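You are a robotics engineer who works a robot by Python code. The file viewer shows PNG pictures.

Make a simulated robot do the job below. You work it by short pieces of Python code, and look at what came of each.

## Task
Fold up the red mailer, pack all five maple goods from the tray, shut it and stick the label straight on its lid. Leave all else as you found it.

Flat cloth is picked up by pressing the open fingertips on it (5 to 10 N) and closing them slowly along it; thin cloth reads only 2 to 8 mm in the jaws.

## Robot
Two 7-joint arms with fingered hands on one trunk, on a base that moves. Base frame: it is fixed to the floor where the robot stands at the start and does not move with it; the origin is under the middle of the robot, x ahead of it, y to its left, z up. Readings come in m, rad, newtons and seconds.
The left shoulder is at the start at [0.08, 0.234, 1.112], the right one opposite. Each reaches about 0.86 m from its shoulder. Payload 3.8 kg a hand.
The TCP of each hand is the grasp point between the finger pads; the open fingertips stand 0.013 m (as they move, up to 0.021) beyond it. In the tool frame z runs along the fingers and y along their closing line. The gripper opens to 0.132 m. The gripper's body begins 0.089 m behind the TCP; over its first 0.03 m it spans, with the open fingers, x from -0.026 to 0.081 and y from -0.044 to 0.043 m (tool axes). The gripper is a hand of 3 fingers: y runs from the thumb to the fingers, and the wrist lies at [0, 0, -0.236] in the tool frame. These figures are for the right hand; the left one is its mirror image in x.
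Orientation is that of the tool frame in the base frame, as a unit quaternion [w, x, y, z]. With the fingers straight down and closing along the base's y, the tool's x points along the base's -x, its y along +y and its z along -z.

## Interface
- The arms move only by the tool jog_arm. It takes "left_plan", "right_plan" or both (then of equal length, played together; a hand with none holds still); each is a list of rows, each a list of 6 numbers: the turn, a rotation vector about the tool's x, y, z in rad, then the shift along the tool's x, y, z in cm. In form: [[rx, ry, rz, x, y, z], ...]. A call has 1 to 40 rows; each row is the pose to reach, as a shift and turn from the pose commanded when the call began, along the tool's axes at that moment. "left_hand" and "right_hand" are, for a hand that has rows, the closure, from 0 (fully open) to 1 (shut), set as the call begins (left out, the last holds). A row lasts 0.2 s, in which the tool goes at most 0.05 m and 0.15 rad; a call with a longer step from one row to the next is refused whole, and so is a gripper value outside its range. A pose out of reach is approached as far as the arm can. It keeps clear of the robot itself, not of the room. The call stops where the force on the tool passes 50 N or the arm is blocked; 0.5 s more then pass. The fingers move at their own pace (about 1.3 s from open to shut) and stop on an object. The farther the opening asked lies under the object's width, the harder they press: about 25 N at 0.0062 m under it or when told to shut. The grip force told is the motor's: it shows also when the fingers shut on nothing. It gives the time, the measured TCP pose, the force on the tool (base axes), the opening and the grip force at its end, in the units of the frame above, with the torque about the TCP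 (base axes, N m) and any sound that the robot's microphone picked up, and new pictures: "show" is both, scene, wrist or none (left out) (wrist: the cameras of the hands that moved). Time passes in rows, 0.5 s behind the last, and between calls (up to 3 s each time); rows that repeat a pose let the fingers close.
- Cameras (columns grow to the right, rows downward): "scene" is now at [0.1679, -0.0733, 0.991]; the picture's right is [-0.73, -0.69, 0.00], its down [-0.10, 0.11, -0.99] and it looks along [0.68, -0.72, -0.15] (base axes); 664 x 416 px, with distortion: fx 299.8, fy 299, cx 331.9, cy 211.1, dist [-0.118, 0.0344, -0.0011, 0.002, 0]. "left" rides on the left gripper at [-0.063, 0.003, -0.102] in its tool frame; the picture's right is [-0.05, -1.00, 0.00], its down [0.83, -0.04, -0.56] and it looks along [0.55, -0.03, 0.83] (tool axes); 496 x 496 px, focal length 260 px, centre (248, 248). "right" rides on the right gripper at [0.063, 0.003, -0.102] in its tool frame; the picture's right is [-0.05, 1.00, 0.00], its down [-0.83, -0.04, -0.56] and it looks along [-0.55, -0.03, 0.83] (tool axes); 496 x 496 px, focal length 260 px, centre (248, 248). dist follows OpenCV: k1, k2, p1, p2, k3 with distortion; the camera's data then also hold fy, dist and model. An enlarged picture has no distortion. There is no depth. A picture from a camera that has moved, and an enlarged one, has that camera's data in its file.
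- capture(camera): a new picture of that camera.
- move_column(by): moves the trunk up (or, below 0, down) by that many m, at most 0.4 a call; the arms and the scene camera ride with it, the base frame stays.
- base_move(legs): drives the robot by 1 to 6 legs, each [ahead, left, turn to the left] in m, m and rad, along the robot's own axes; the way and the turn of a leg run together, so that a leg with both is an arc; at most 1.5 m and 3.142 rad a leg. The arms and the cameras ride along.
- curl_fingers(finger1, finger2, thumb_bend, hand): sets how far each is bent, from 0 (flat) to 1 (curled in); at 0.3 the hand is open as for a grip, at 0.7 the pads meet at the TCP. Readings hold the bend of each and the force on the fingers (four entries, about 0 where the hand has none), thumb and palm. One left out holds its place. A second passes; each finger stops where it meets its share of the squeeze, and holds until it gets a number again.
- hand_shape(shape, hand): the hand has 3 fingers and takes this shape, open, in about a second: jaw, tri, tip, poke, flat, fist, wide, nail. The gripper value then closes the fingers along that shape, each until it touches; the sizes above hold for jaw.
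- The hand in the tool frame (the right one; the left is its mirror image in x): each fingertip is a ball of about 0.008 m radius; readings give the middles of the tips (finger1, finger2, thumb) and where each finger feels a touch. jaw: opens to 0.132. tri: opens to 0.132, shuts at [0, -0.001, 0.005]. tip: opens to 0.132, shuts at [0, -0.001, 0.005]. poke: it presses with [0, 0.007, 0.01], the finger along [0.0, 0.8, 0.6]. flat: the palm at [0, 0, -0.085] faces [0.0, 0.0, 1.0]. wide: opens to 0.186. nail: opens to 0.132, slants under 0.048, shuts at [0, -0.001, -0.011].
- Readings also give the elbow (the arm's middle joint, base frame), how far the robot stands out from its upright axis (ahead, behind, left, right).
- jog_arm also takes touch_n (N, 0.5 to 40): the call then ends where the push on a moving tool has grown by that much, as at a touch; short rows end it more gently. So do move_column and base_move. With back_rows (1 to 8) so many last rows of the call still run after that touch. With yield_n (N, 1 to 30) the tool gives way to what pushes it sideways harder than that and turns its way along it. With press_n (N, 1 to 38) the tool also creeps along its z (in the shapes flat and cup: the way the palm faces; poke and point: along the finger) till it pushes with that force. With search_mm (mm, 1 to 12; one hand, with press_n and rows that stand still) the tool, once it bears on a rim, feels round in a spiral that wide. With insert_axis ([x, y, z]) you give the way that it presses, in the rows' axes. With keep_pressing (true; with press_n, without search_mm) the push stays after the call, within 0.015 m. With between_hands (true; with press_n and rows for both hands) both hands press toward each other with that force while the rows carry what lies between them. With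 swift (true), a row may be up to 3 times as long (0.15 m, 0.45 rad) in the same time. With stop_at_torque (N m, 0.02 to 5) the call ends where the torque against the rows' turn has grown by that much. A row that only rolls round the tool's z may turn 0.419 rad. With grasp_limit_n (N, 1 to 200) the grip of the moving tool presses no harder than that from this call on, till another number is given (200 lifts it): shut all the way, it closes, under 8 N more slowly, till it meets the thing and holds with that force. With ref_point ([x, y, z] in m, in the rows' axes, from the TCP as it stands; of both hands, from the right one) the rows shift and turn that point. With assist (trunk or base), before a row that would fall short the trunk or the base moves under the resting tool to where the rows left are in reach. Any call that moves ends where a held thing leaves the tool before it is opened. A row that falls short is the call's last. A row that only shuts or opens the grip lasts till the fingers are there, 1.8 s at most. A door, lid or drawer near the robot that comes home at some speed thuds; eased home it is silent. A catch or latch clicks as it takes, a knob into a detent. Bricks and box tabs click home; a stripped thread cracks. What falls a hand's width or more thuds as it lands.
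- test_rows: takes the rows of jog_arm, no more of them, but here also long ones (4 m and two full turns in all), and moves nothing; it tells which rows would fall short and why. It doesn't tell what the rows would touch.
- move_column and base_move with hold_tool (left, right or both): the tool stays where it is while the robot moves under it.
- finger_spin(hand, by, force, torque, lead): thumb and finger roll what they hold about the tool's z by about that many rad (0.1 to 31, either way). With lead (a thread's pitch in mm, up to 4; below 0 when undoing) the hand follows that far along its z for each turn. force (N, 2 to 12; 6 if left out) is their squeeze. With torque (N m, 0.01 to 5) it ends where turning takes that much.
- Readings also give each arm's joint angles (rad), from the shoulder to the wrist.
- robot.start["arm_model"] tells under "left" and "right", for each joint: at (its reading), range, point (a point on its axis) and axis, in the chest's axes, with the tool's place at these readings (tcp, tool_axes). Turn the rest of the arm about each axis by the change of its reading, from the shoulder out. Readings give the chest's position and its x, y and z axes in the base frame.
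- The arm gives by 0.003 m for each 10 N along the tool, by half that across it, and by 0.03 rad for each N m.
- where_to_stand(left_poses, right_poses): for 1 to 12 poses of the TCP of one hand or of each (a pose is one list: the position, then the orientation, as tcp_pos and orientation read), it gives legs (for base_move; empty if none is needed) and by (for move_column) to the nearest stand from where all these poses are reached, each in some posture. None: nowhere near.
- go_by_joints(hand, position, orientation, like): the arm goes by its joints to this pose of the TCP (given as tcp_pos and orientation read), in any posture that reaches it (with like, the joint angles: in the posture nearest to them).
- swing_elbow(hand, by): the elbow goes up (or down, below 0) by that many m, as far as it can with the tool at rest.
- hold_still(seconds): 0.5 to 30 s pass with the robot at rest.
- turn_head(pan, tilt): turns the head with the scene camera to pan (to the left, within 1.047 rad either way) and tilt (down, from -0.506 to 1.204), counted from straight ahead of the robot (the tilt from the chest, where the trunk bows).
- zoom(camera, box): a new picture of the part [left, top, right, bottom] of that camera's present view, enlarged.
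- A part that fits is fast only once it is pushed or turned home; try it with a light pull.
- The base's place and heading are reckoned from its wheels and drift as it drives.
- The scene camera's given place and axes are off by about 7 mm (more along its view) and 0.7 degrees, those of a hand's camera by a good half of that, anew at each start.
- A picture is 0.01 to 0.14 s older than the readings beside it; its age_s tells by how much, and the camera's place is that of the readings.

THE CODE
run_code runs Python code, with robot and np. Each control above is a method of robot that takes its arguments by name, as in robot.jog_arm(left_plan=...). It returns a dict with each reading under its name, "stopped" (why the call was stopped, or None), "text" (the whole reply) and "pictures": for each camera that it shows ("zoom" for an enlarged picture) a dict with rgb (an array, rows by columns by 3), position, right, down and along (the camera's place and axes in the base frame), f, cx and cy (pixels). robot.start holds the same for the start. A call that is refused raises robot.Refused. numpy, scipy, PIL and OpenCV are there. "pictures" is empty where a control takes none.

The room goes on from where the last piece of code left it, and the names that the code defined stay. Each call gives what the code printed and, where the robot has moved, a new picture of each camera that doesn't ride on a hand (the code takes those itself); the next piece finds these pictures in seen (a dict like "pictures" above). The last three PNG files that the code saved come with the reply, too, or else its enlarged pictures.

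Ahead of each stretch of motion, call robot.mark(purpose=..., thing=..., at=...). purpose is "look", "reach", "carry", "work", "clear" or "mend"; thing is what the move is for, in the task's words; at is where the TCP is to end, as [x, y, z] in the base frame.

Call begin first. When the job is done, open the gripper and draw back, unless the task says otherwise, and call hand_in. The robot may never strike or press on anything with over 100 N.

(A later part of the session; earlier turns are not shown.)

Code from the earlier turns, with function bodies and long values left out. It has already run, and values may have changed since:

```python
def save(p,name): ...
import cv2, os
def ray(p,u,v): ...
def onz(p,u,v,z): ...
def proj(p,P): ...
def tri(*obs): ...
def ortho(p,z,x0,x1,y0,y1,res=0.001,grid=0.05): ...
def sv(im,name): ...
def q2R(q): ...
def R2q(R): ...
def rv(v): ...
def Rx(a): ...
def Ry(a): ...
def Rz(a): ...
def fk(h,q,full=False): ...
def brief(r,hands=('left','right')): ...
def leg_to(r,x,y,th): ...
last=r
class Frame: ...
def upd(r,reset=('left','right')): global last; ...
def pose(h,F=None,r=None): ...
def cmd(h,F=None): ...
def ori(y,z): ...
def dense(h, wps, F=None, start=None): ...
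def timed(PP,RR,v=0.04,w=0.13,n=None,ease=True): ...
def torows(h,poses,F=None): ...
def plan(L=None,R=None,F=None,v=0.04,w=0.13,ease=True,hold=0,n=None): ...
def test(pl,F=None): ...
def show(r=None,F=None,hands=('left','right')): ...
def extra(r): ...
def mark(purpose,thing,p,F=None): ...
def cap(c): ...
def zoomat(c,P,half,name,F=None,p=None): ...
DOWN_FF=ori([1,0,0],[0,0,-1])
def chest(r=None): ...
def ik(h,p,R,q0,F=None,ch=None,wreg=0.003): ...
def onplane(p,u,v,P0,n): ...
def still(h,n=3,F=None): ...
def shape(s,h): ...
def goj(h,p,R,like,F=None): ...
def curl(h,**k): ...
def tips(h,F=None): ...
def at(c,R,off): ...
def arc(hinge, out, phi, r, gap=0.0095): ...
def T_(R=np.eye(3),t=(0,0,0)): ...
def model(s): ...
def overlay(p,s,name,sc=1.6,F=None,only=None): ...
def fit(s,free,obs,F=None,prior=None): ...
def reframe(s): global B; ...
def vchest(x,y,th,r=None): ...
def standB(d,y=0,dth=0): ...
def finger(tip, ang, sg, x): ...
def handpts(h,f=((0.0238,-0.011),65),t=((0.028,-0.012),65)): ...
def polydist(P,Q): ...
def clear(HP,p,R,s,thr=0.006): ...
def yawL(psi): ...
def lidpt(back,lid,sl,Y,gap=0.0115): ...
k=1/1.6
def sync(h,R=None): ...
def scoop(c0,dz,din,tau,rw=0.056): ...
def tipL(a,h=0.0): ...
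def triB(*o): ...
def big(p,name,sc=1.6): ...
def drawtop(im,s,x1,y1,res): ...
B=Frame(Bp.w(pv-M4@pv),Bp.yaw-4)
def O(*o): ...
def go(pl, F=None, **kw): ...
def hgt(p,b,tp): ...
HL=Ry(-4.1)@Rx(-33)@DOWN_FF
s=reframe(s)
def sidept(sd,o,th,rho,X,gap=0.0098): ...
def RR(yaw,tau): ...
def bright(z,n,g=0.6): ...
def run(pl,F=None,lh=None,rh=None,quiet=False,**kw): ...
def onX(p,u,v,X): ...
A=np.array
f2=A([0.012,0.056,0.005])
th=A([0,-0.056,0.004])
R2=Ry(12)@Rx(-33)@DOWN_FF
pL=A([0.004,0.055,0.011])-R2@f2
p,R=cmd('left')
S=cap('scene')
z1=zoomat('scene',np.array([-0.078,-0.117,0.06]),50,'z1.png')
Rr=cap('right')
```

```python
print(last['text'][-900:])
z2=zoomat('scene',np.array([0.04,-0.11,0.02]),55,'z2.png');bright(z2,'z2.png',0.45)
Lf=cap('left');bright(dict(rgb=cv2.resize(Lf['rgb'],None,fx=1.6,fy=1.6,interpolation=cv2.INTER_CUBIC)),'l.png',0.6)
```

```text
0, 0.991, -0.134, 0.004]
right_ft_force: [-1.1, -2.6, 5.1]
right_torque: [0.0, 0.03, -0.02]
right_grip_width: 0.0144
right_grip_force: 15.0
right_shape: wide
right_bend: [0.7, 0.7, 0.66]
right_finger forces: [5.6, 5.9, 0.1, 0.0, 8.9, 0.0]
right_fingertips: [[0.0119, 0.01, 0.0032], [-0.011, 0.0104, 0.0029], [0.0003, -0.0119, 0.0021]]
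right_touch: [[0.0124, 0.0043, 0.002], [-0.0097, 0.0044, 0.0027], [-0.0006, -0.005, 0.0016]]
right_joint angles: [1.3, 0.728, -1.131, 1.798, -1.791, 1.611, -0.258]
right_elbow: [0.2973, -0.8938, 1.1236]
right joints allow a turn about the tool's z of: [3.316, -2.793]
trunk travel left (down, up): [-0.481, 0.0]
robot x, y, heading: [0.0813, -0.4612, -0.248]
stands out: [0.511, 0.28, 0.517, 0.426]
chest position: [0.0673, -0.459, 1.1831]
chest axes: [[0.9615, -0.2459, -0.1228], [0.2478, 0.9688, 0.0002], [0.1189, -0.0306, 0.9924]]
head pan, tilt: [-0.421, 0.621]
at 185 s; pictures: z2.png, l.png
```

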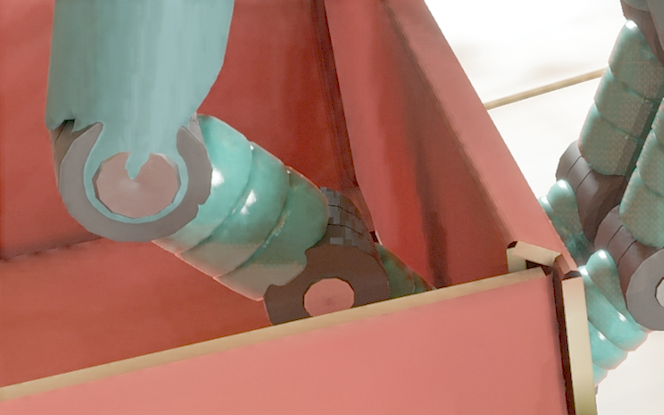

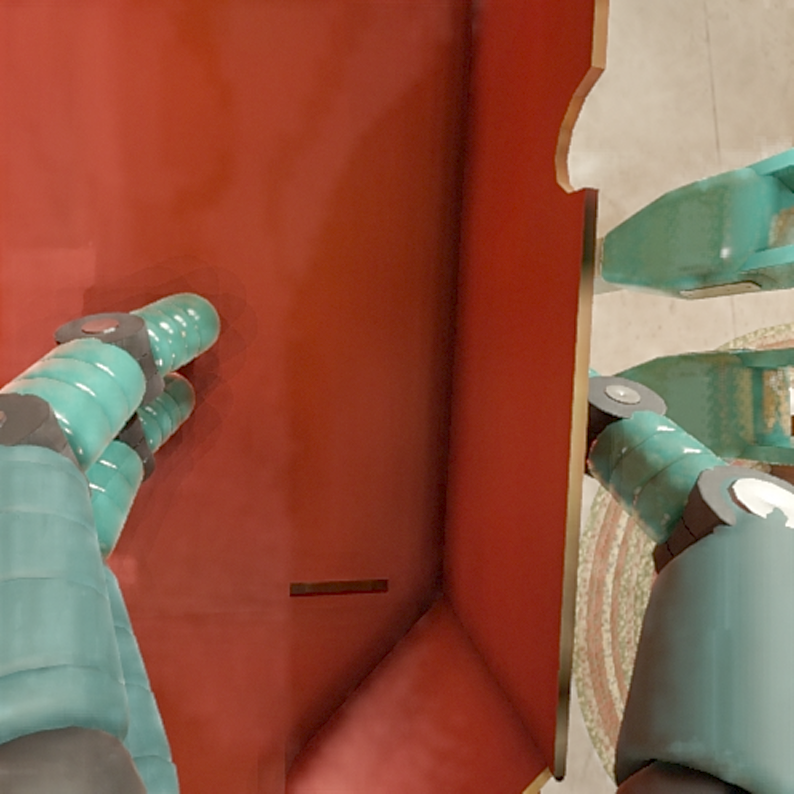

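```python
sync('left');sync('right'); p,R=cmd('right'); print(p)
mark('work','red mailer: lock the right tabs',(-0.019,-0.1225,0.026))
r=go(plan(R=[(A([p[0],-0.1225,p[2]-0.003]),RR(0,-22))],v=0.004,w=0.06,ease=False,hold=1),rh=1.0,grasp_limit_n=30)
z1=zoomat('scene',np.array([-0.078,-0.117,0.06]),50,'z1.png');bright(z1,'z1.png')
Rr=cap('right');bright(dict(rgb=cv2.resize(Rr['rgb'],None,fx=1.6,fy=1.6,interpolation=cv2.INTER_CUBIC)),'r.png',0.6);show()
```

```text
sync left [ 0.002  -0.0001  0.0101]
sync right [-0.0001 -0.0003  0.0001]
[-0.02   -0.1215  0.028 ]
t 186.5 stopped: None sound: None
  right p [-0.019  -0.1205  0.0305] z [ 0.01 -0.37 -0.93] y [ 0.   -0.93  0.37] F [ 0.3  3.1 13.1] w 0.0132 gf 25.4 ff [11.6, 10.8, 0.1, 0.0, 26.5, 0.0] j [ 1.53  0.52 -1.41  1.6  -1.74  1.78 -0.16]
   > left_touch: [-, [0.0162, 0.0721, 0.0111], -]
   > right_touch: [[0.0116, 0.0057, 0.0019], [-0.0111, 0.0055, 0.0028], [0.0, -0.0035, 0.0036]]
   > right joints allow a turn about the tool's z of: [3.142, -2.793]
t 186.5 stopped: None sound: None
  left p [-0.0484  0.046   0.0339] z [-0.15 -0.55 -0.82] y [ 0.98 -0.   -0.17] F [-1.1 -0.5  3.5] w 0.0852 gf 1.7 ff [0.1, 3.7, 0.1, 0.0, 0.0, 0.0] j [ 0.98  0.93 -0.89  1.81 -1.43  1.25 -2.2 ]
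  right p [-0.019  -0.1205  0.0305] z [ 0.01 -0.37 -0.93] y [ 0.   -0.93  0.37] F [ 0.3  3.1 13.1] w 0.0132 gf 25.4 ff [11.6, 10.8, 0.1, 0.0, 26.5, 0.0] j [ 1.53  0.52 -1.41  1.6  -1.74  1.78 -0.16]
at 187 s; pictures: scene, z1.png, r.png
```

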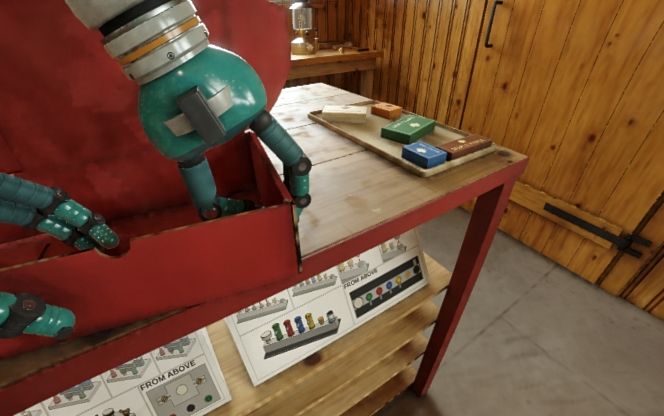

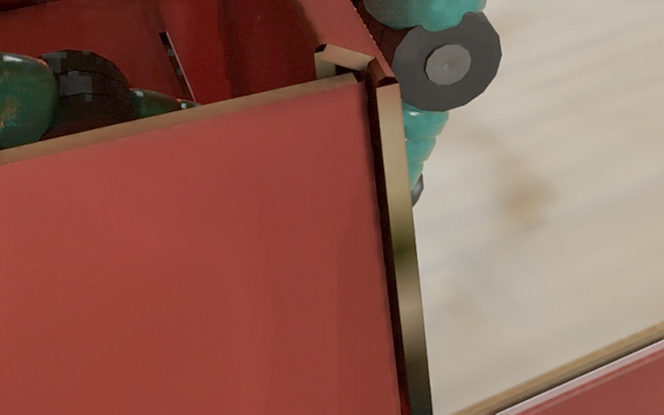

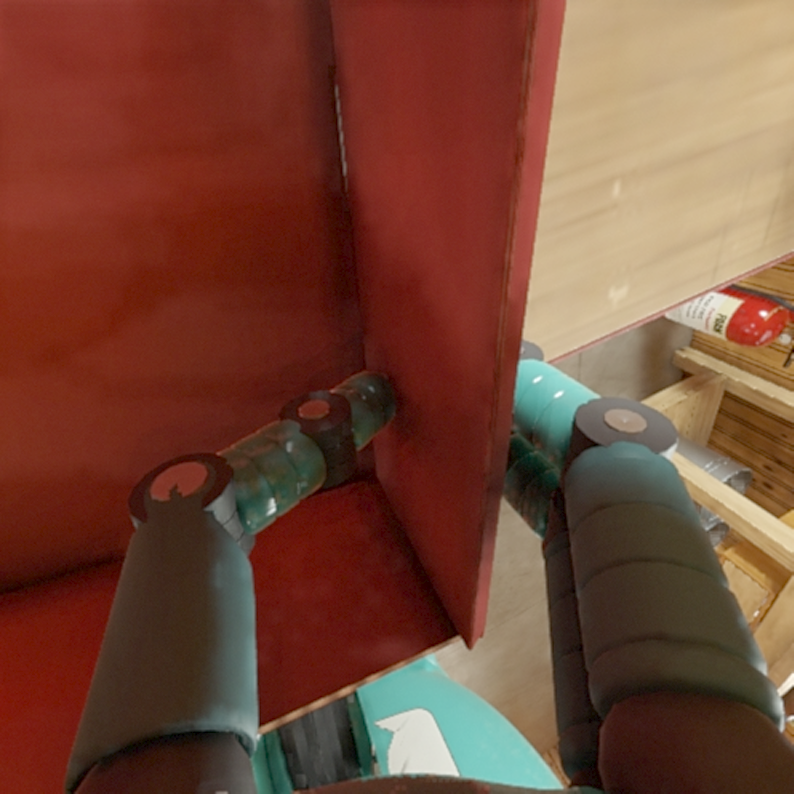

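```python
z2=robot.zoom(camera='right',box=[165,25,265,125])['pictures']['zoom'];bright(z2,'z2.png',0.45)
z3=zoomat('scene',np.array([0.045,-0.115,0.004]),30,'z3.png');bright(z3,'z3.png',0.42)
print([onz(B.cam(Rr),u*k,v*k,0.003) for u,v in [(333,65),(345,190),(365,360)]])
```

```text
[array([ 0.0536, -0.1173,  0.003 ]), array([ 0.0264, -0.1169,  0.003 ]), array([-0.027 , -0.1174,  0.003 ])]
at 187 s; pictures: z2.png, z3.png
```

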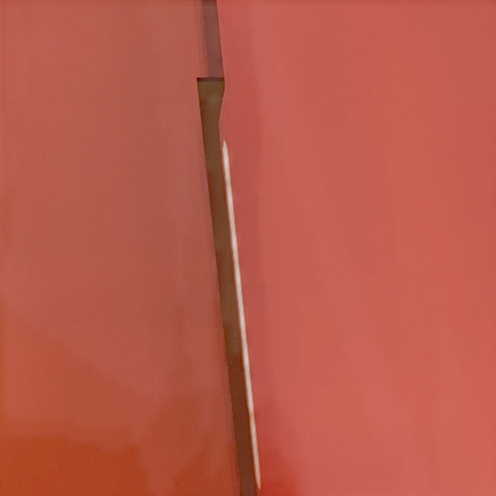

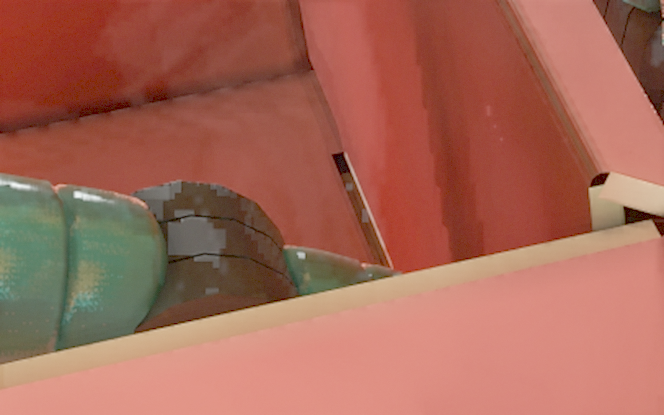

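```python
p,R=cmd('right')
r=go(plan(R=[(A([p[0],-0.1205,0.031]),RR(0,-20))],v=0.004,w=0.06,ease=False,hold=2),rh=1-0.024/0.186,grasp_limit_n=15)
z1=zoomat('scene',np.array([-0.078,-0.117,0.06]),50,'z1.png');bright(z1,'z1.png')
z2=robot.zoom(camera='right',box=[165,25,265,125])['pictures']['zoom'];bright(z2,'z2.png',0.45)
z3=zoomat('scene',np.array([0.045,-0.115,0.004]),30,'z3.png');bright(z3,'z3.png',0.42);show()
```

```text
t 188.4 stopped: None sound: None
  right p [-0.0202 -0.1207  0.0313] z [ 0.   -0.34 -0.94] y [ 0.   -0.94  0.34] F [0.1 2.1 0.8] w 0.0233 gf 0.0 ff [0.1, 0.0, 0.1, 0.0, 1.6, 0.1] j [ 1.57  0.55 -1.46  1.62 -1.69  1.71 -0.16]
   > left_touch: [-, [0.0151, 0.0714, 0.0126], -]
   > right_touch: [-, -, [-0.0004, -0.0098, 0.0034]]
   > right joints allow a turn about the tool's z of: [3.142, -2.793]
t 188.4 stopped: None sound: None
  left p [-0.0478  0.0459  0.034 ] z [-0.15 -0.55 -0.82] y [ 0.98 -0.   -0.18] F [-0.6 -0.6  3.7] w 0.0852 gf 1.5 ff [0.0, 3.2, 0.0, 0.1, 0.0, 0.1] j [ 0.98  0.93 -0.89  1.81 -1.43  1.26 -2.19]
  right p [-0.0202 -0.1207  0.0313] z [ 0.   -0.34 -0.94] y [ 0.   -0.94  0.34] F [0.1 2.1 0.8] w 0.0233 gf 0.0 ff [0.1, 0.0, 0.1, 0.0, 1.6, 0.1] j [ 1.57  0.55 -1.46  1.62 -1.69  1.71 -0.16]
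at 188 s; pictures: scene, z1.png, z2.png, z3.png
```

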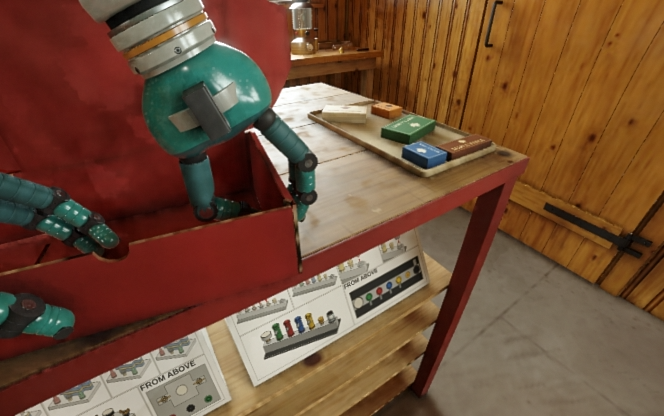

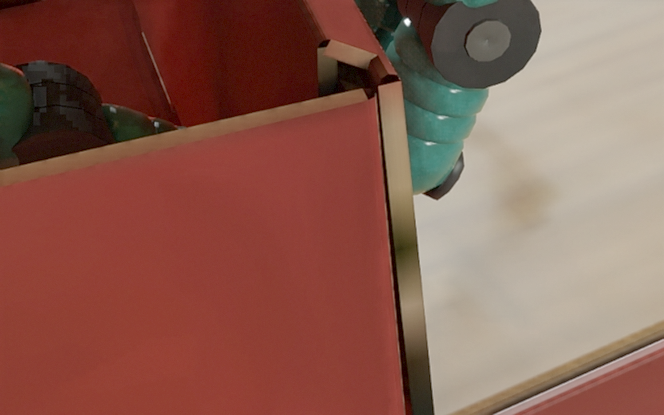

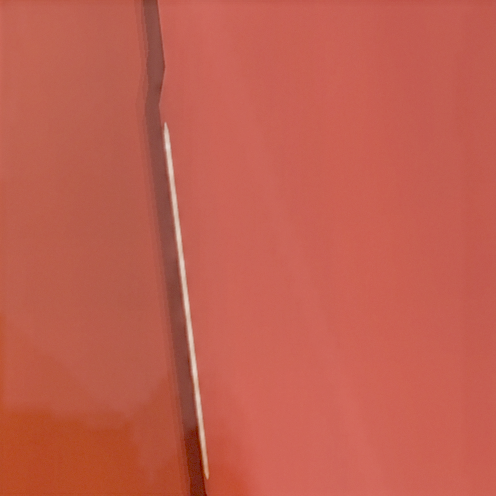

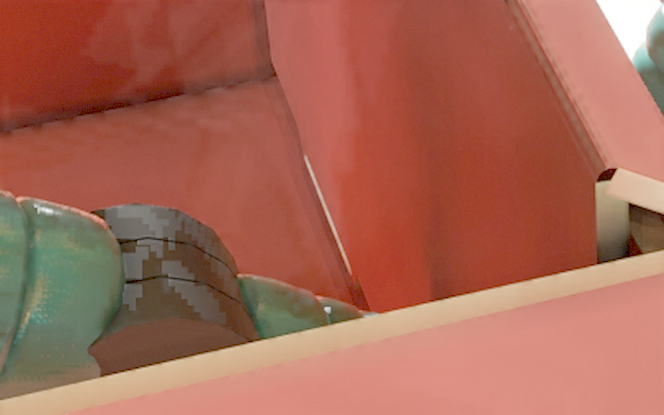

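```python
sync('left'); p,R=cmd('left')
mark('work','red mailer: hold the base',p)
r=go(plan(L=[(p+[0,0,-0.004],None)],v=0.005,ease=False,hold=2),press_n=11,keep_pressing=True,insert_axis=list(R.T@[0,0,-1]))
RP=Ry(-38)@RR(0,0)
pl=plan(R=[(A([0.005,-0.1195,0.035]),Ry(-18)@RR(0,-8)),(A([0.033,-0.1185,0.037]),RP)],v=0.015,w=0.11)
print(test(pl)['text'])
S=cap('scene');overlay(S,dict(s,front=88,oR=92,aR=62,bR=112),'s.png')
```

```text
sync left [-0.0001  0.0003 -0.0001]
t 189.1 stopped: None sound: None
  left p [-0.0464  0.0463  0.0314] z [-0.13 -0.55 -0.82] y [ 0.99  0.   -0.16] F [-2.2  0.4 11.9] w 0.0851 gf 6.4 ff [0.1, 11.7, 0.0, 0.0, 0.0, 0.1] j [ 0.98  0.93 -0.89  1.82 -1.45  1.24 -2.2 ]
   > left_touch: [-, [0.0161, 0.0694, 0.011], -]
   > right_touch: [-, -, [0.0005, -0.0071, 0.0041]]
   > left joints allow a turn about the tool's z of: [0.698, -5.236]
sync left [-0.      0.0001 -0.0011]
8 rows: every row is in reach
right fingertips at the last pose, as now bent (base frame): [[0.533, -0.679, 0.902], [0.515, -0.674, 0.887], [0.53, -0.647, 0.897]]
every row is in reach
right fingertips at the last pose, as now bent (base frame): [[0.533, -0.679, 0.902], [0.515, -0.674, 0.887], [0.53, -0.647, 0.897]]
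at 189 s; pictures: scene, s.png
```

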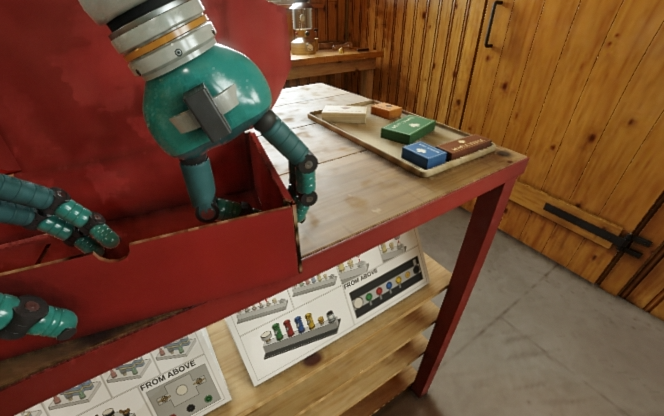

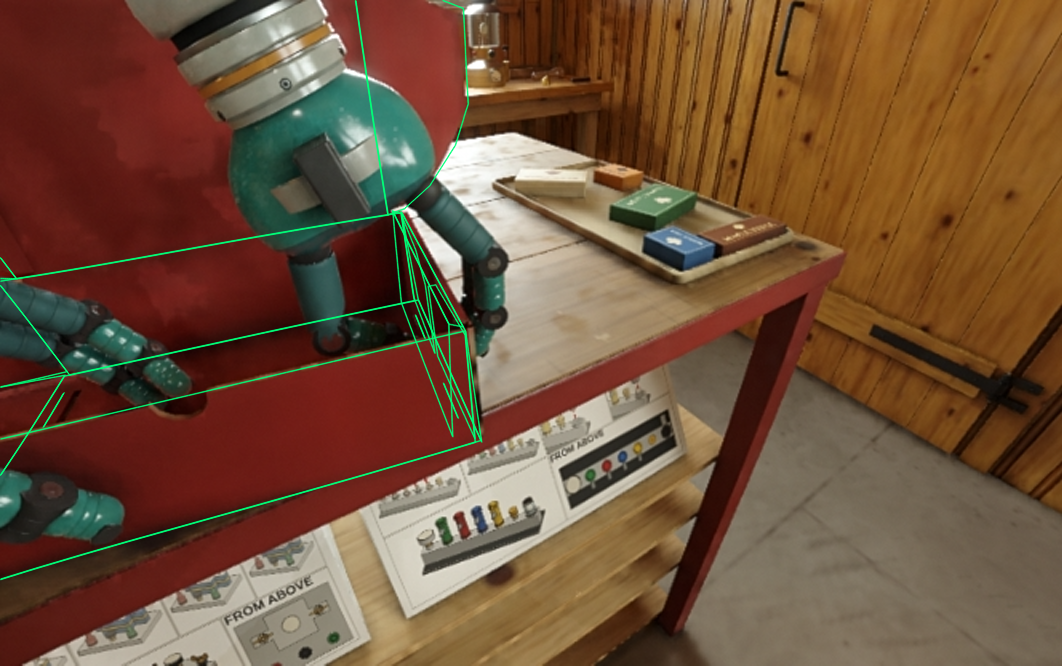

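```python
mark('work','red mailer: lock the right tabs',(0.033,-0.1215,0.028))
r=go(pl,touch_n=12)
r=go(plan(R=[(A([0.033,-0.1222,0.035]),RP)],v=0.006,ease=False,hold=2),rh=1.0,grasp_limit_n=5)
z1=zoomat('scene',np.array([-0.06,-0.117,0.06]),70,'z1.png');bright(z1,'z1.png')
z3=zoomat('scene',np.array([0.045,-0.115,0.004]),30,'z3.png');bright(z3,'z3.png',0.42);show()
```

```text
t 191.8 stopped: None sound: None
  right p [ 0.0324 -0.1198  0.036 ] z [ 0.62 -0.   -0.79] y [-0. -1.  0.] F [-0.7  2.1  1.2] w 0.0228 gf 0.0 ff [0.1, 0.2, 0.0, 0.0, 1.7, 0.0] j [ 1.45  0.79 -1.52  2.09 -2.48  1.42  0.22]
   > left_touch: [-, [0.016, 0.0702, 0.0113], -]
   > right_touch: [-, -, [-0.0007, -0.0072, 0.002]]
   > right joints allow a turn about the tool's z of: [3.316, -4.189]
t 193.5 stopped: None sound: None
  right p [ 0.0337 -0.1243  0.0339] z [ 0.61 -0.   -0.79] y [-0. -1.  0.] F [-1.  -3.  -1.3] w 0.0136 gf 4.7 ff [2.2, 2.6, 0.0, 0.1, 1.5, 0.1] j [ 1.44  0.8  -1.53  2.09 -2.48  1.42  0.22]
   > left_touch: [-, [0.0157, 0.0705, 0.0117], -]
   > right_touch: [[0.011, 0.0026, 0.0051], [-0.012, 0.0031, 0.005], [-0.0009, -0.0107, 0.0045]]
   > right joints allow a turn about the tool's z of: [3.491, -4.189]
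t 193.5 stopped: None sound: None
  left p [-0.0461  0.0462  0.0314] z [-0.13 -0.55 -0.83] y [ 0.99  0.   -0.16] F [-2.   1.2 10.3] w 0.0851 gf 5.3 ff [0.1, 10.7, 0.1, 0.0, 0.0, 0.0] j [ 0.98  0.93 -0.89  1.82 -1.45  1.24 -2.2 ]
  right p [ 0.0337 -0.1243  0.0339] z [ 0.61 -0.   -0.79] y [-0. -1.  0.] F [-1.  -3.  -1.3] w 0.0136 gf 4.7 ff [2.2, 2.6, 0.0, 0.1, 1.5, 0.1] j [ 1.44  0.8  -1.53  2.09 -2.48  1.42  0.22]
at 194 s; pictures: scene, z1.png, z3.png
```

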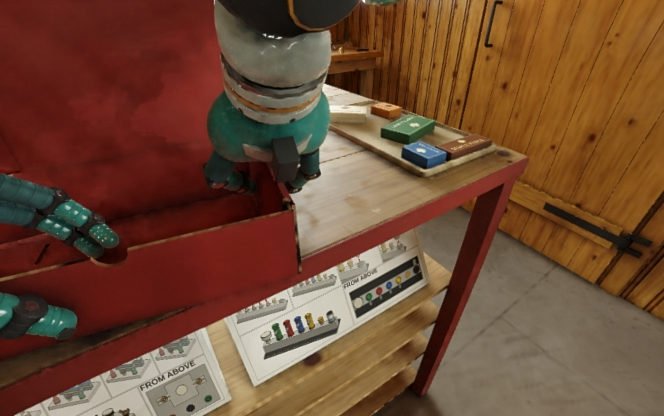

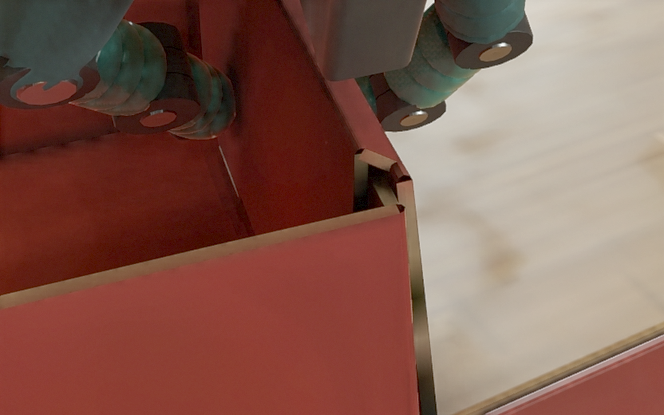

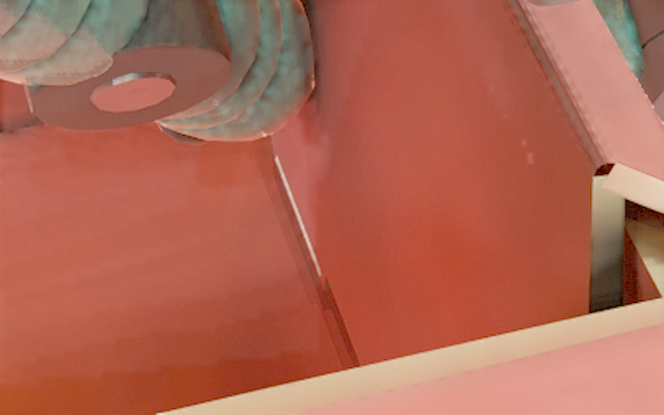

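```python
r=curl('left',thumb_bend=0.525)
r=go(plan(R=[(A([0.033,-0.1255,0.034]),RP)],v=0.003,ease=False,hold=3),rh=1.0,grasp_limit_n=7)
z1=zoomat('scene',np.array([-0.06,-0.117,0.06]),70,'z1.png');bright(z1,'z1.png')
z3=zoomat('scene',np.array([0.045,-0.115,0.004]),30,'z3.png');bright(z3,'z3.png',0.42);show()
```

```text
left [[-0.0115, 0.0561, 0.0054], [0.0123, 0.0662, 0.0035], [0.0002, -0.0359, 0.0029]] [0.41, 0.35, 0.51] [0.1, 11.1, 0.1, 0.0, 2.3, 0.1] fingers
t 195.6 stopped: None sound: None
  right p [ 0.0334 -0.1259  0.0337] z [ 0.62 -0.   -0.79] y [-0. -1.  0.] F [ 1.6 -1.9  0.1] w 0.0094 gf 6.6 ff [2.4, 3.1, 0.0, 0.0, 3.6, 0.0] j [ 1.44  0.8  -1.53  2.1  -2.48  1.42  0.22]
   > left_touch: [-, [0.0162, 0.0711, 0.0114], [-0.0011, -0.0292, 0.0015]]
   > right_touch: [[0.0105, 0.0013, 0.0054], [-0.0119, 0.0011, 0.0049], [0.0007, -0.01, 0.0038]]
   > right joints allow a turn about the tool's z of: [3.491, -4.189]
t 195.6 stopped: None sound: None
  left p [-0.0467  0.0461  0.0313] z [-0.13 -0.55 -0.83] y [ 0.99  0.   -0.16] F [-3.6  1.5 11.7] w 0.078 gf 6.5 ff [0.0, 11.5, 0.0, 0.0, 1.9, 0.0] j [ 0.98  0.93 -0.89  1.83 -1.45  1.24 -2.19]
  right p [ 0.0334 -0.1259  0.0337] z [ 0.62 -0.   -0.79] y [-0. -1.  0.] F [ 1.6 -1.9  0.1] w 0.0094 gf 6.6 ff [2.4, 3.1, 0.0, 0.0, 3.6, 0.0] j [ 1.44  0.8  -1.53  2.1  -2.48  1.42  0.22]
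at 196 s; pictures: scene, z1.png, z3.png
```

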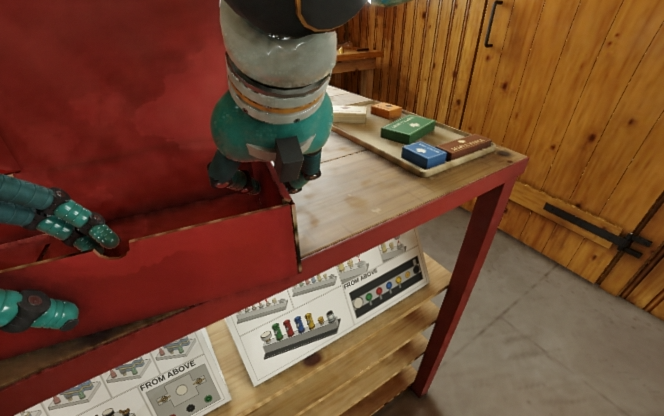

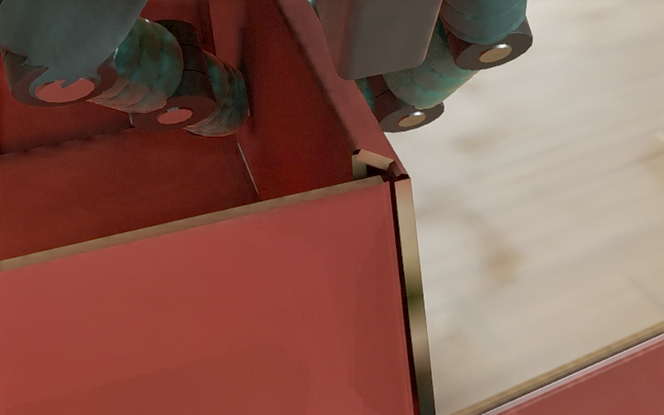

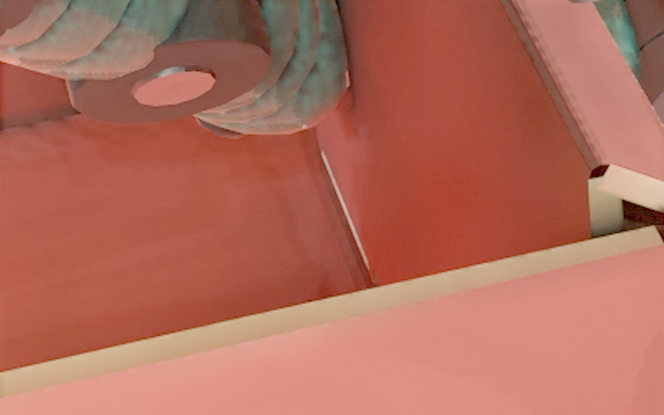

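```python
r=go(plan(R=[(A([0.033,-0.1265,0.033]),RP)],v=0.003,ease=False,hold=3),rh=1.0,grasp_limit_n=11)
z3=zoomat('scene',np.array([0.045,-0.115,0.004]),30,'z2.png');bright(z3,'z2.png',0.42)
r=go(plan(R=[(A([0.033,-0.1265,0.019]),RP)],v=0.002,ease=False,hold=1),touch_n=32)
z1=zoomat('scene',np.array([-0.06,-0.117,0.06]),70,'z1.png');bright(z1,'z1.png')
z3=zoomat('scene',np.array([0.045,-0.115,0.004]),30,'z3.png');bright(z3,'z3.png',0.42);show()
```

```text
t 196.5 stopped: None sound: None
  right p [ 0.0331 -0.1269  0.0329] z [ 0.62 -0.   -0.79] y [-0. -1.  0.] F [ 2.4 -1.4  0.8] w 0.0072 gf 11.1 ff [4.7, 4.7, 0.0, 0.0, 8.0, 0.0] j [ 1.44  0.81 -1.53  2.1  -2.48  1.42  0.22]
   > left_touch: [-, [0.0156, 0.0712, 0.0105], [-0.0006, -0.0295, 0.0014]]
   > right_touch: [[0.0111, -0.0001, 0.0041], [-0.0119, 0.0, 0.0045], [0.0006, -0.0094, 0.0036]]
   > right joints allow a turn about the tool's z of: [3.491, -4.189]
t 198.5 stopped: None sound: None
  right p [ 0.0336 -0.1261  0.0261] z [ 0.62  0.   -0.78] y [-0. -1. -0.] F [ 1.3 -2.9 11. ] w 0.0084 gf 11.1 ff [5.8, 6.9, 0.0, 0.0, 9.8, 0.0] j [ 1.44  0.8  -1.55  2.09 -2.51  1.4   0.24]
   > left_touch: [-, [0.0163, 0.0707, 0.0111], [-0.0002, -0.0291, 0.001]]
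   > right_touch: [[0.0116, -0.0001, 0.0056], [-0.0118, 0.0, 0.005], [-0.0002, -0.0099, 0.0032]]
   > right joints allow a turn about the tool's z of: [3.316, -4.189]
t 198.5 stopped: None sound: None
  left p [-0.0473  0.046   0.031 ] z [-0.13 -0.55 -0.83] y [ 0.99  0.   -0.15] F [-2.7 -0.1  9.9] w 0.0776 gf 6.4 ff [0.1, 10.8, 0.1, 0.0, 1.3, 0.0] j [ 0.98  0.93 -0.89  1.83 -1.45  1.24 -2.19]
  right p [ 0.0336 -0.1261  0.0261] z [ 0.62  0.   -0.78] y [-0. -1. -0.] F [ 1.3 -2.9 11. ] w 0.0084 gf 11.1 ff [5.8, 6.9, 0.0, 0.0, 9.8, 0.0] j [ 1.44  0.8  -1.55  2.09 -2.51  1.4   0.24]
at 199 s; pictures: scene, z2.png, z1.png, z3.png
```

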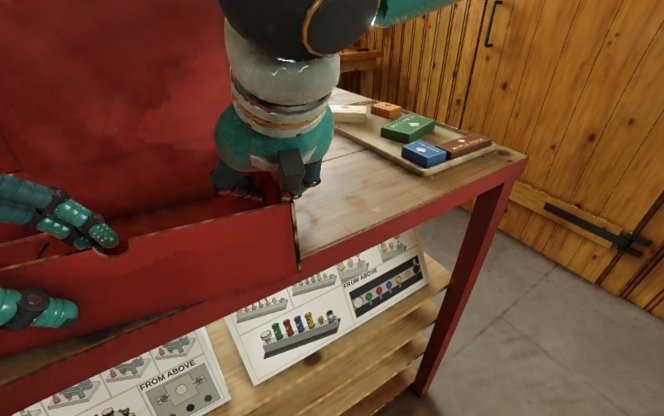

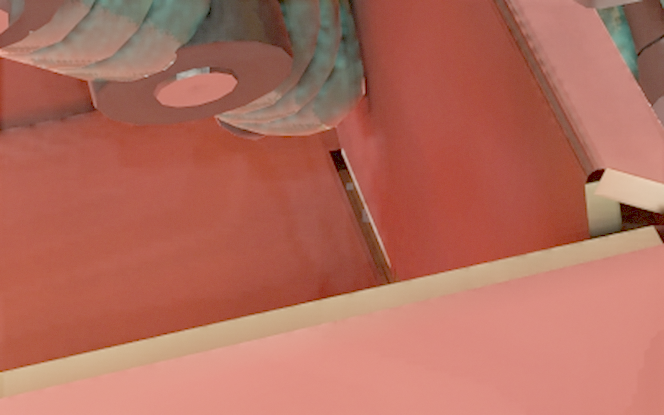

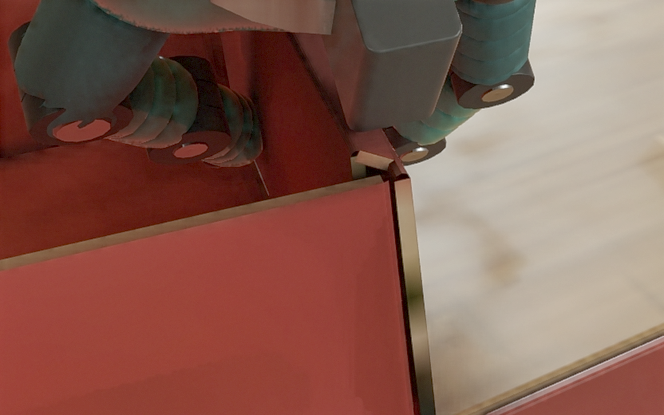

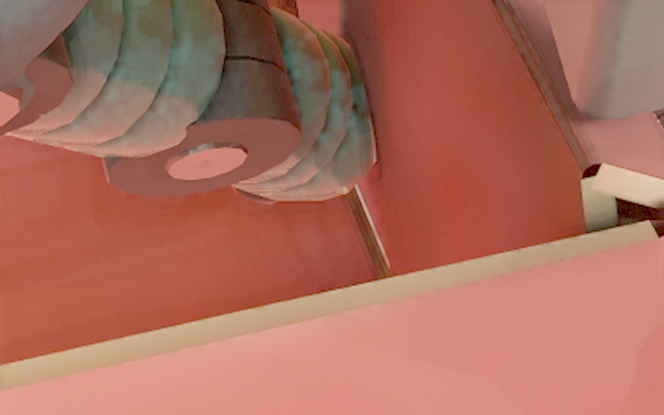

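```python
p,R=pose('right')
# S was taken with the hand at tau=-20
z1=zoomat('scene',np.array([-0.05,-0.12,0.085]),45,'z1.png')
im=(255*(z1['rgb']/255.)**0.55).astype(np.uint8).copy()
for q,c in (([-0.028,0,-0.087],(0,255,0)),([-0.028,0.02,-0.087],(0,255,0)),([-0.028,-0.02,-0.087],(0,255,0)),([-0.04,0,-0.10],(0,0,255)),([-0.04,0,-0.14],(0,0,255))):
    P=p+R@A(q); uv=proj(z1,B.w(P))[0]; print(P.round(4),uv); cv2.circle(im,tuple(int(x) for x in uv),3,c,-1)
for X in (-0.076,-0.06,-0.045,-0.03):
    uv=proj(z1,B.w(A([X,-0.118,0.081])))[0]; cv2.circle(im,tuple(int(x) for x in uv),3,(255,255,0),-1)
sv(im,'z1.png')
sync('right')
print(test(plan(R=[(A([0.033,-0.1265,0.02]),Ry(-47)@RR(0,0))],v=0.003,w=0.04))['text'])
```

```text
[-0.0425 -0.1261  0.0767] [382.7496 236.8481]
[-0.0426 -0.1461  0.0767] [554.3699 203.6612]
[-0.0425 -0.1061  0.0767] [201.7471 271.8493]
[-0.06   -0.1261  0.0794] [424.554  289.9009]
[-0.085  -0.1261  0.1107] [473.9593 112.202 ]
sync right [ 0.0004 -0.      0.0001]
5 rows: every row is in reach
right fingertips at the last pose, as now bent (base frame): [[0.534, -0.677, 0.886], [0.518, -0.673, 0.869], [0.53, -0.655, 0.879]]
every row is in reach
right fingertips at the last pose, as now bent (base frame): [[0.534, -0.677, 0.886], [0.518, -0.673, 0.869], [0.53, -0.655, 0.879]]
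at 199 s; pictures: scene, z1.png
```

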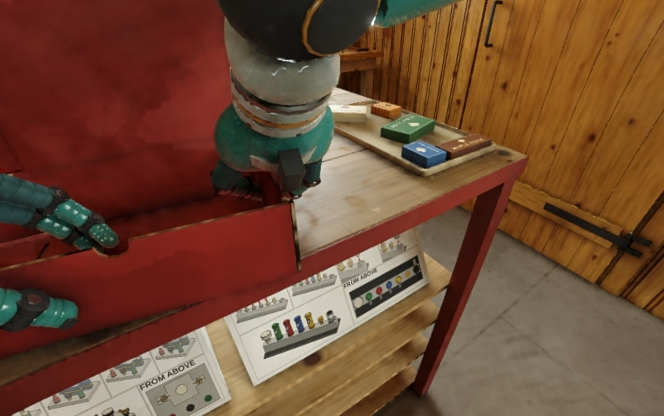

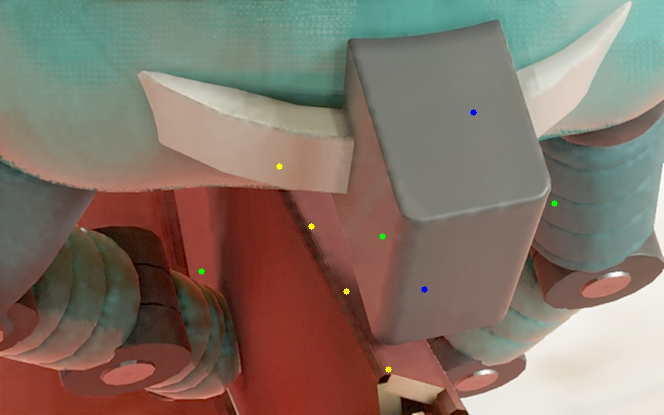

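```python
def onY(c,u,v,Y):
    o,d=ray(B.cam(c),u,v); return o+d*(Y-o[1])/d[1]
# two views of the small dark housing on the hand, in the tool frame
def toolray(pic,u,v,p,R):
    o,d=ray(B.cam(pic),u,v); return R.T@(o-p),R.T@d
def tri2(a,b):
    M=np.c_[a[1],-b[1]]; t=np.linalg.lstsq(M,b[0]-a[0],rcond=None)[0]; P,Q=a[0]+t[0]*a[1],b[0]+t[1]*b[1]; return (P+Q)/2,np.linalg.norm(P-Q)
pS,RS=A([-0.0202,-0.1207,0.0313]),RR(0,-20)
for (u1,v1),(u2,v2) in (((345,215),(410,220)),((370,203),(548,192)),((293,153),(349,40))):
    q,e=tri2(toolray(S,u1*k,v1*k,pS,RS),toolray(z1,u2,v2,p,R)); print(q.round(4),round(e,4),(p+R@q).round(4))
print(onY(z1,381,342,-0.1165),onY(z1,503,324,-0.135))
r=robot.hold_still(seconds=0.5);upd(r,());show()
```

```text
[-0.0336 -0.0018 -0.1022] 0.0039 [-0.0564 -0.1243  0.0851]
[-0.0343  0.0111 -0.1028] 0.0078 [-0.0573 -0.1372  0.0851]
[-0.0265 -0.0075 -0.1302] 0.0018 [-0.0683 -0.1186  0.1114]
[-0.0814 -0.1165  0.0876] [-0.0572 -0.135   0.0715]
t 199.0 stopped: None sound: None
  left p [-0.0473  0.046   0.031 ] z [-0.13 -0.55 -0.83] y [ 0.99  0.   -0.16] F [-2.5  0.4 10.7] w 0.0776 gf 6.2 ff [0.0, 10.8, 0.1, 0.1, 1.5, 0.0] j [ 0.98  0.93 -0.89  1.83 -1.45  1.24 -2.19]
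  right p [ 0.0336 -0.1261  0.0262] z [ 0.62  0.   -0.78] y [-0. -1. -0.] F [ 1.2 -2.8 10.5] w 0.0084 gf 10.7 ff [5.8, 6.8, 0.1, 0.1, 9.7, 0.0] j [ 1.44  0.8  -1.55  2.09 -2.51  1.4   0.24]
at 199 s; pictures: scene
```

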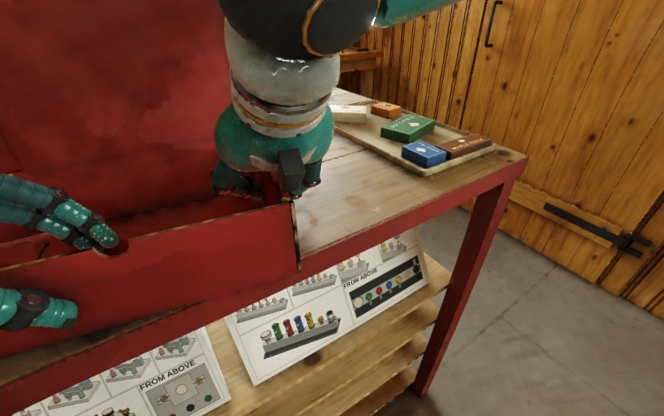

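```python
RP2=Ry(-50)@RR(0,0)
r=go(plan(R=[(A([0.033,-0.1265,0.019]),RP2)],v=0.003,w=0.025,ease=False,hold=1),touch_n=22)
z1=zoomat('scene',np.array([-0.06,-0.117,0.06]),70,'z1.png');bright(z1,'z1.png')
z3=zoomat('scene',np.array([0.045,-0.115,0.004]),30,'z3.png');bright(z3,'z3.png',0.42);show()
```

```text
t 201.4 stopped: None sound: None
  right p [ 0.0331 -0.1264  0.026 ] z [ 0.74  0.01 -0.67] y [ 0.01 -1.   -0.01] F [ 1.2 -4.7 13.3] w 0.0066 gf 10.7 ff [4.0, 6.1, 0.1, 0.1, 8.2, 13.0] j [ 1.4   0.78 -1.61  2.15 -2.75  1.48  0.33]
   > left_touch: [-, [0.0158, 0.071, 0.0111], [-0.0005, -0.0292, 0.0016]]
   > right_touch: [[0.0114, 0.0002, 0.0044], [-0.0125, 0.0005, 0.0046], [0.0004, -0.0086, 0.003]]
   > right joints allow a turn about the tool's z of: [2.793, -4.363]
t 201.4 stopped: None sound: None
  left p [-0.0472  0.046   0.031 ] z [-0.13 -0.55 -0.83] y [ 0.99  0.   -0.16] F [-4.   1.2 12. ] w 0.0776 gf 6.5 ff [0.1, 11.2, 0.1, 0.1, 1.7, 0.0] j [ 0.98  0.93 -0.89  1.83 -1.45  1.24 -2.19]
  right p [ 0.0331 -0.1264  0.026 ] z [ 0.74  0.01 -0.67] y [ 0.01 -1.   -0.01] F [ 1.2 -4.7 13.3] w 0.0066 gf 10.7 ff [4.0, 6.1, 0.1, 0.1, 8.2, 13.0] j [ 1.4   0.78 -1.61  2.15 -2.75  1.48  0.33]
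at 201 s; pictures: scene, z1.png, z3.png
```

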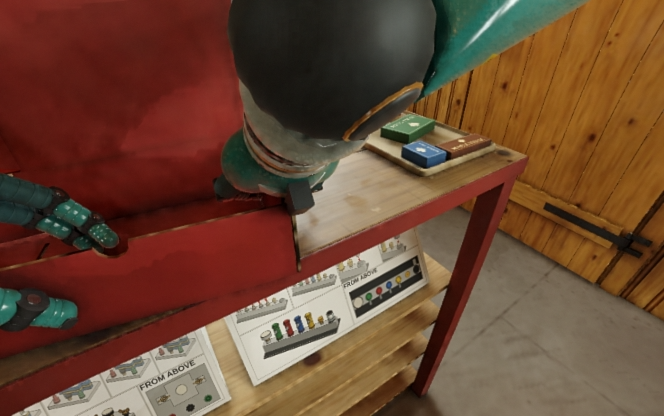

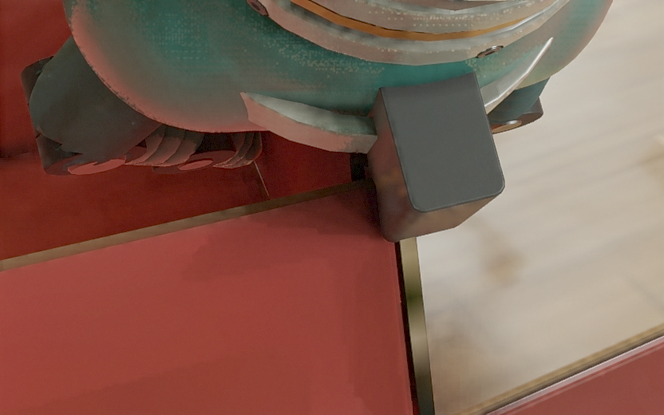

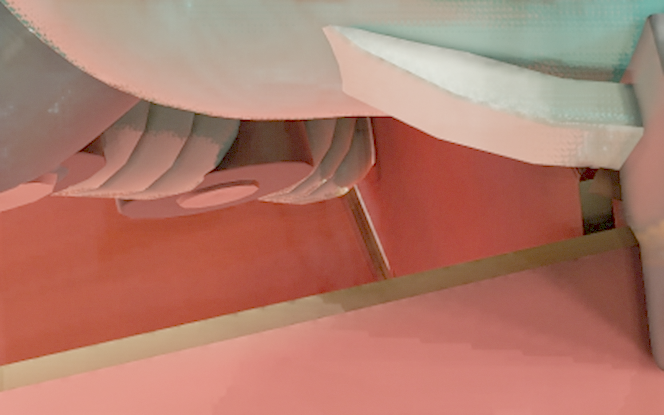

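```python
r=go(plan(R=[(A([0.033,-0.1265,0.011]),Ry(-51)@RR(0,0))],v=0.002,w=0.025,ease=False,hold=2),touch_n=22)
z3=zoomat('scene',np.array([0.045,-0.115,0.004]),30,'z3.png');bright(z3,'z3.png',0.42)
Rr=cap('right');bright(dict(rgb=cv2.resize(Rr['rgb'],None,fx=1.6,fy=1.6,interpolation=cv2.INTER_CUBIC)),'r.png',0.6);show()
```

```text
t 203.0 stopped: None sound: None
  right p [ 0.0329 -0.1255  0.0248] z [ 0.74  0.02 -0.67] y [ 0.01 -1.   -0.02] F [-0.4 -9.1 31.9] w 0.0071 gf 11.4 ff [5.0, 7.8, 0.0, 0.1, 9.2, 24.8] j [ 1.39  0.78 -1.61  2.14 -2.76  1.47  0.33]
   > left_touch: [-, [0.0156, 0.0715, 0.011], [-0.0016, -0.0276, 0.0016]]
   > right_touch: [[0.0108, -0.0002, 0.0044], [-0.0117, 0.0006, 0.0051], [0.0007, -0.0084, 0.003]]
   > right joints allow a turn about the tool's z of: [2.618, -4.363]
t 203.0 stopped: None sound: None
  left p [-0.0477  0.046   0.0309] z [-0.13 -0.55 -0.83] y [ 0.99  0.   -0.15] F [-2.1  1.2 10.3] w 0.0775 gf 6.0 ff [0.0, 11.1, 0.1, 0.1, 1.0, 0.0] j [ 0.98  0.93 -0.89  1.83 -1.45  1.24 -2.19]
  right p [ 0.0329 -0.1255  0.0248] z [ 0.74  0.02 -0.67] y [ 0.01 -1.   -0.02] F [-0.4 -9.1 31.9] w 0.0071 gf 11.4 ff [5.0, 7.8, 0.0, 0.1, 9.2, 24.8] j [ 1.39  0.78 -1.61  2.14 -2.76  1.47  0.33]
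at 203 s; pictures: scene, z3.png, r.png
```

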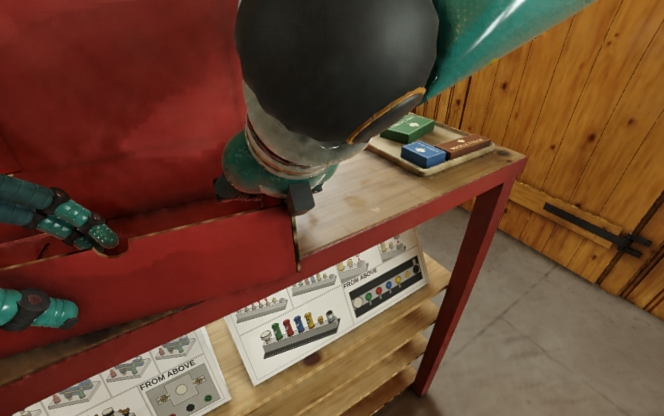

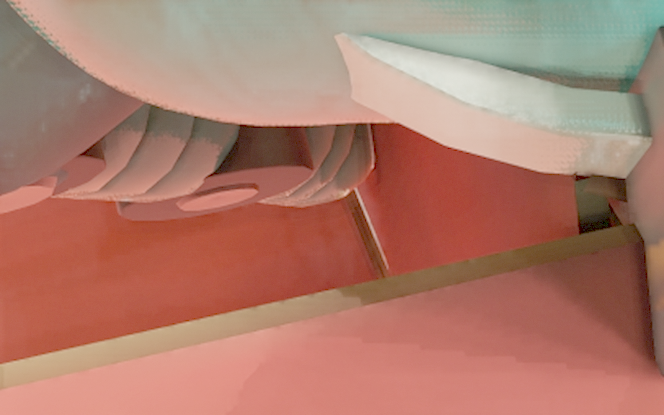

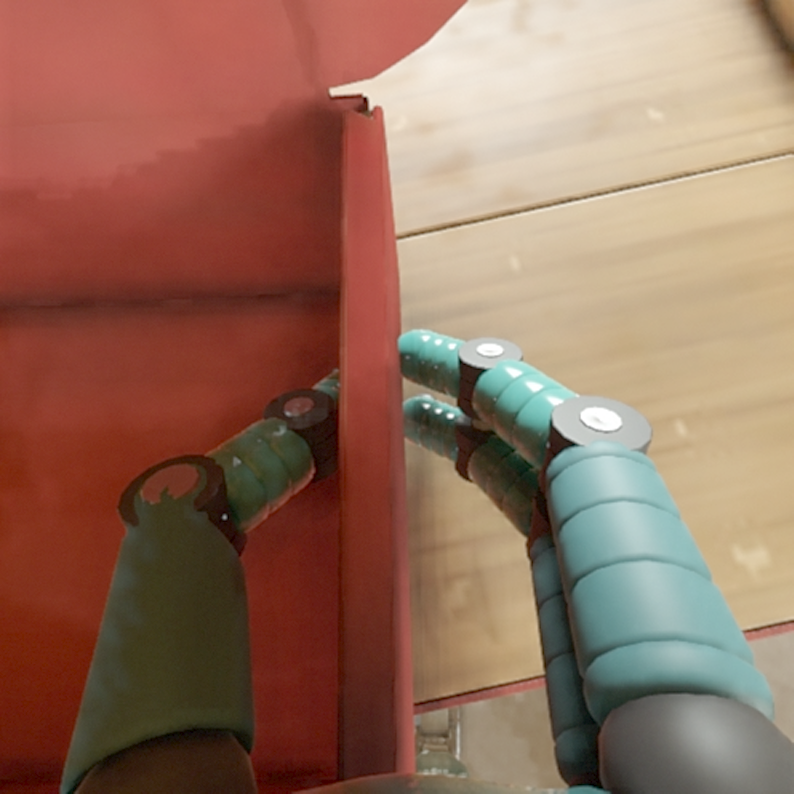

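```python
z2=robot.zoom(camera='right',box=[180,30,265,115])['pictures']['zoom'];bright(z2,'z2.png',0.6)
overlay(Rr,dict(s,front=90,oR=92,aR=62,bR=118,y=-0.003,back=90),'r.png')
print(B.l(Rr['position']))
```

```text
[-0.0008 -0.1316  0.1392]
at 203 s; pictures: z2.png, r.png
```

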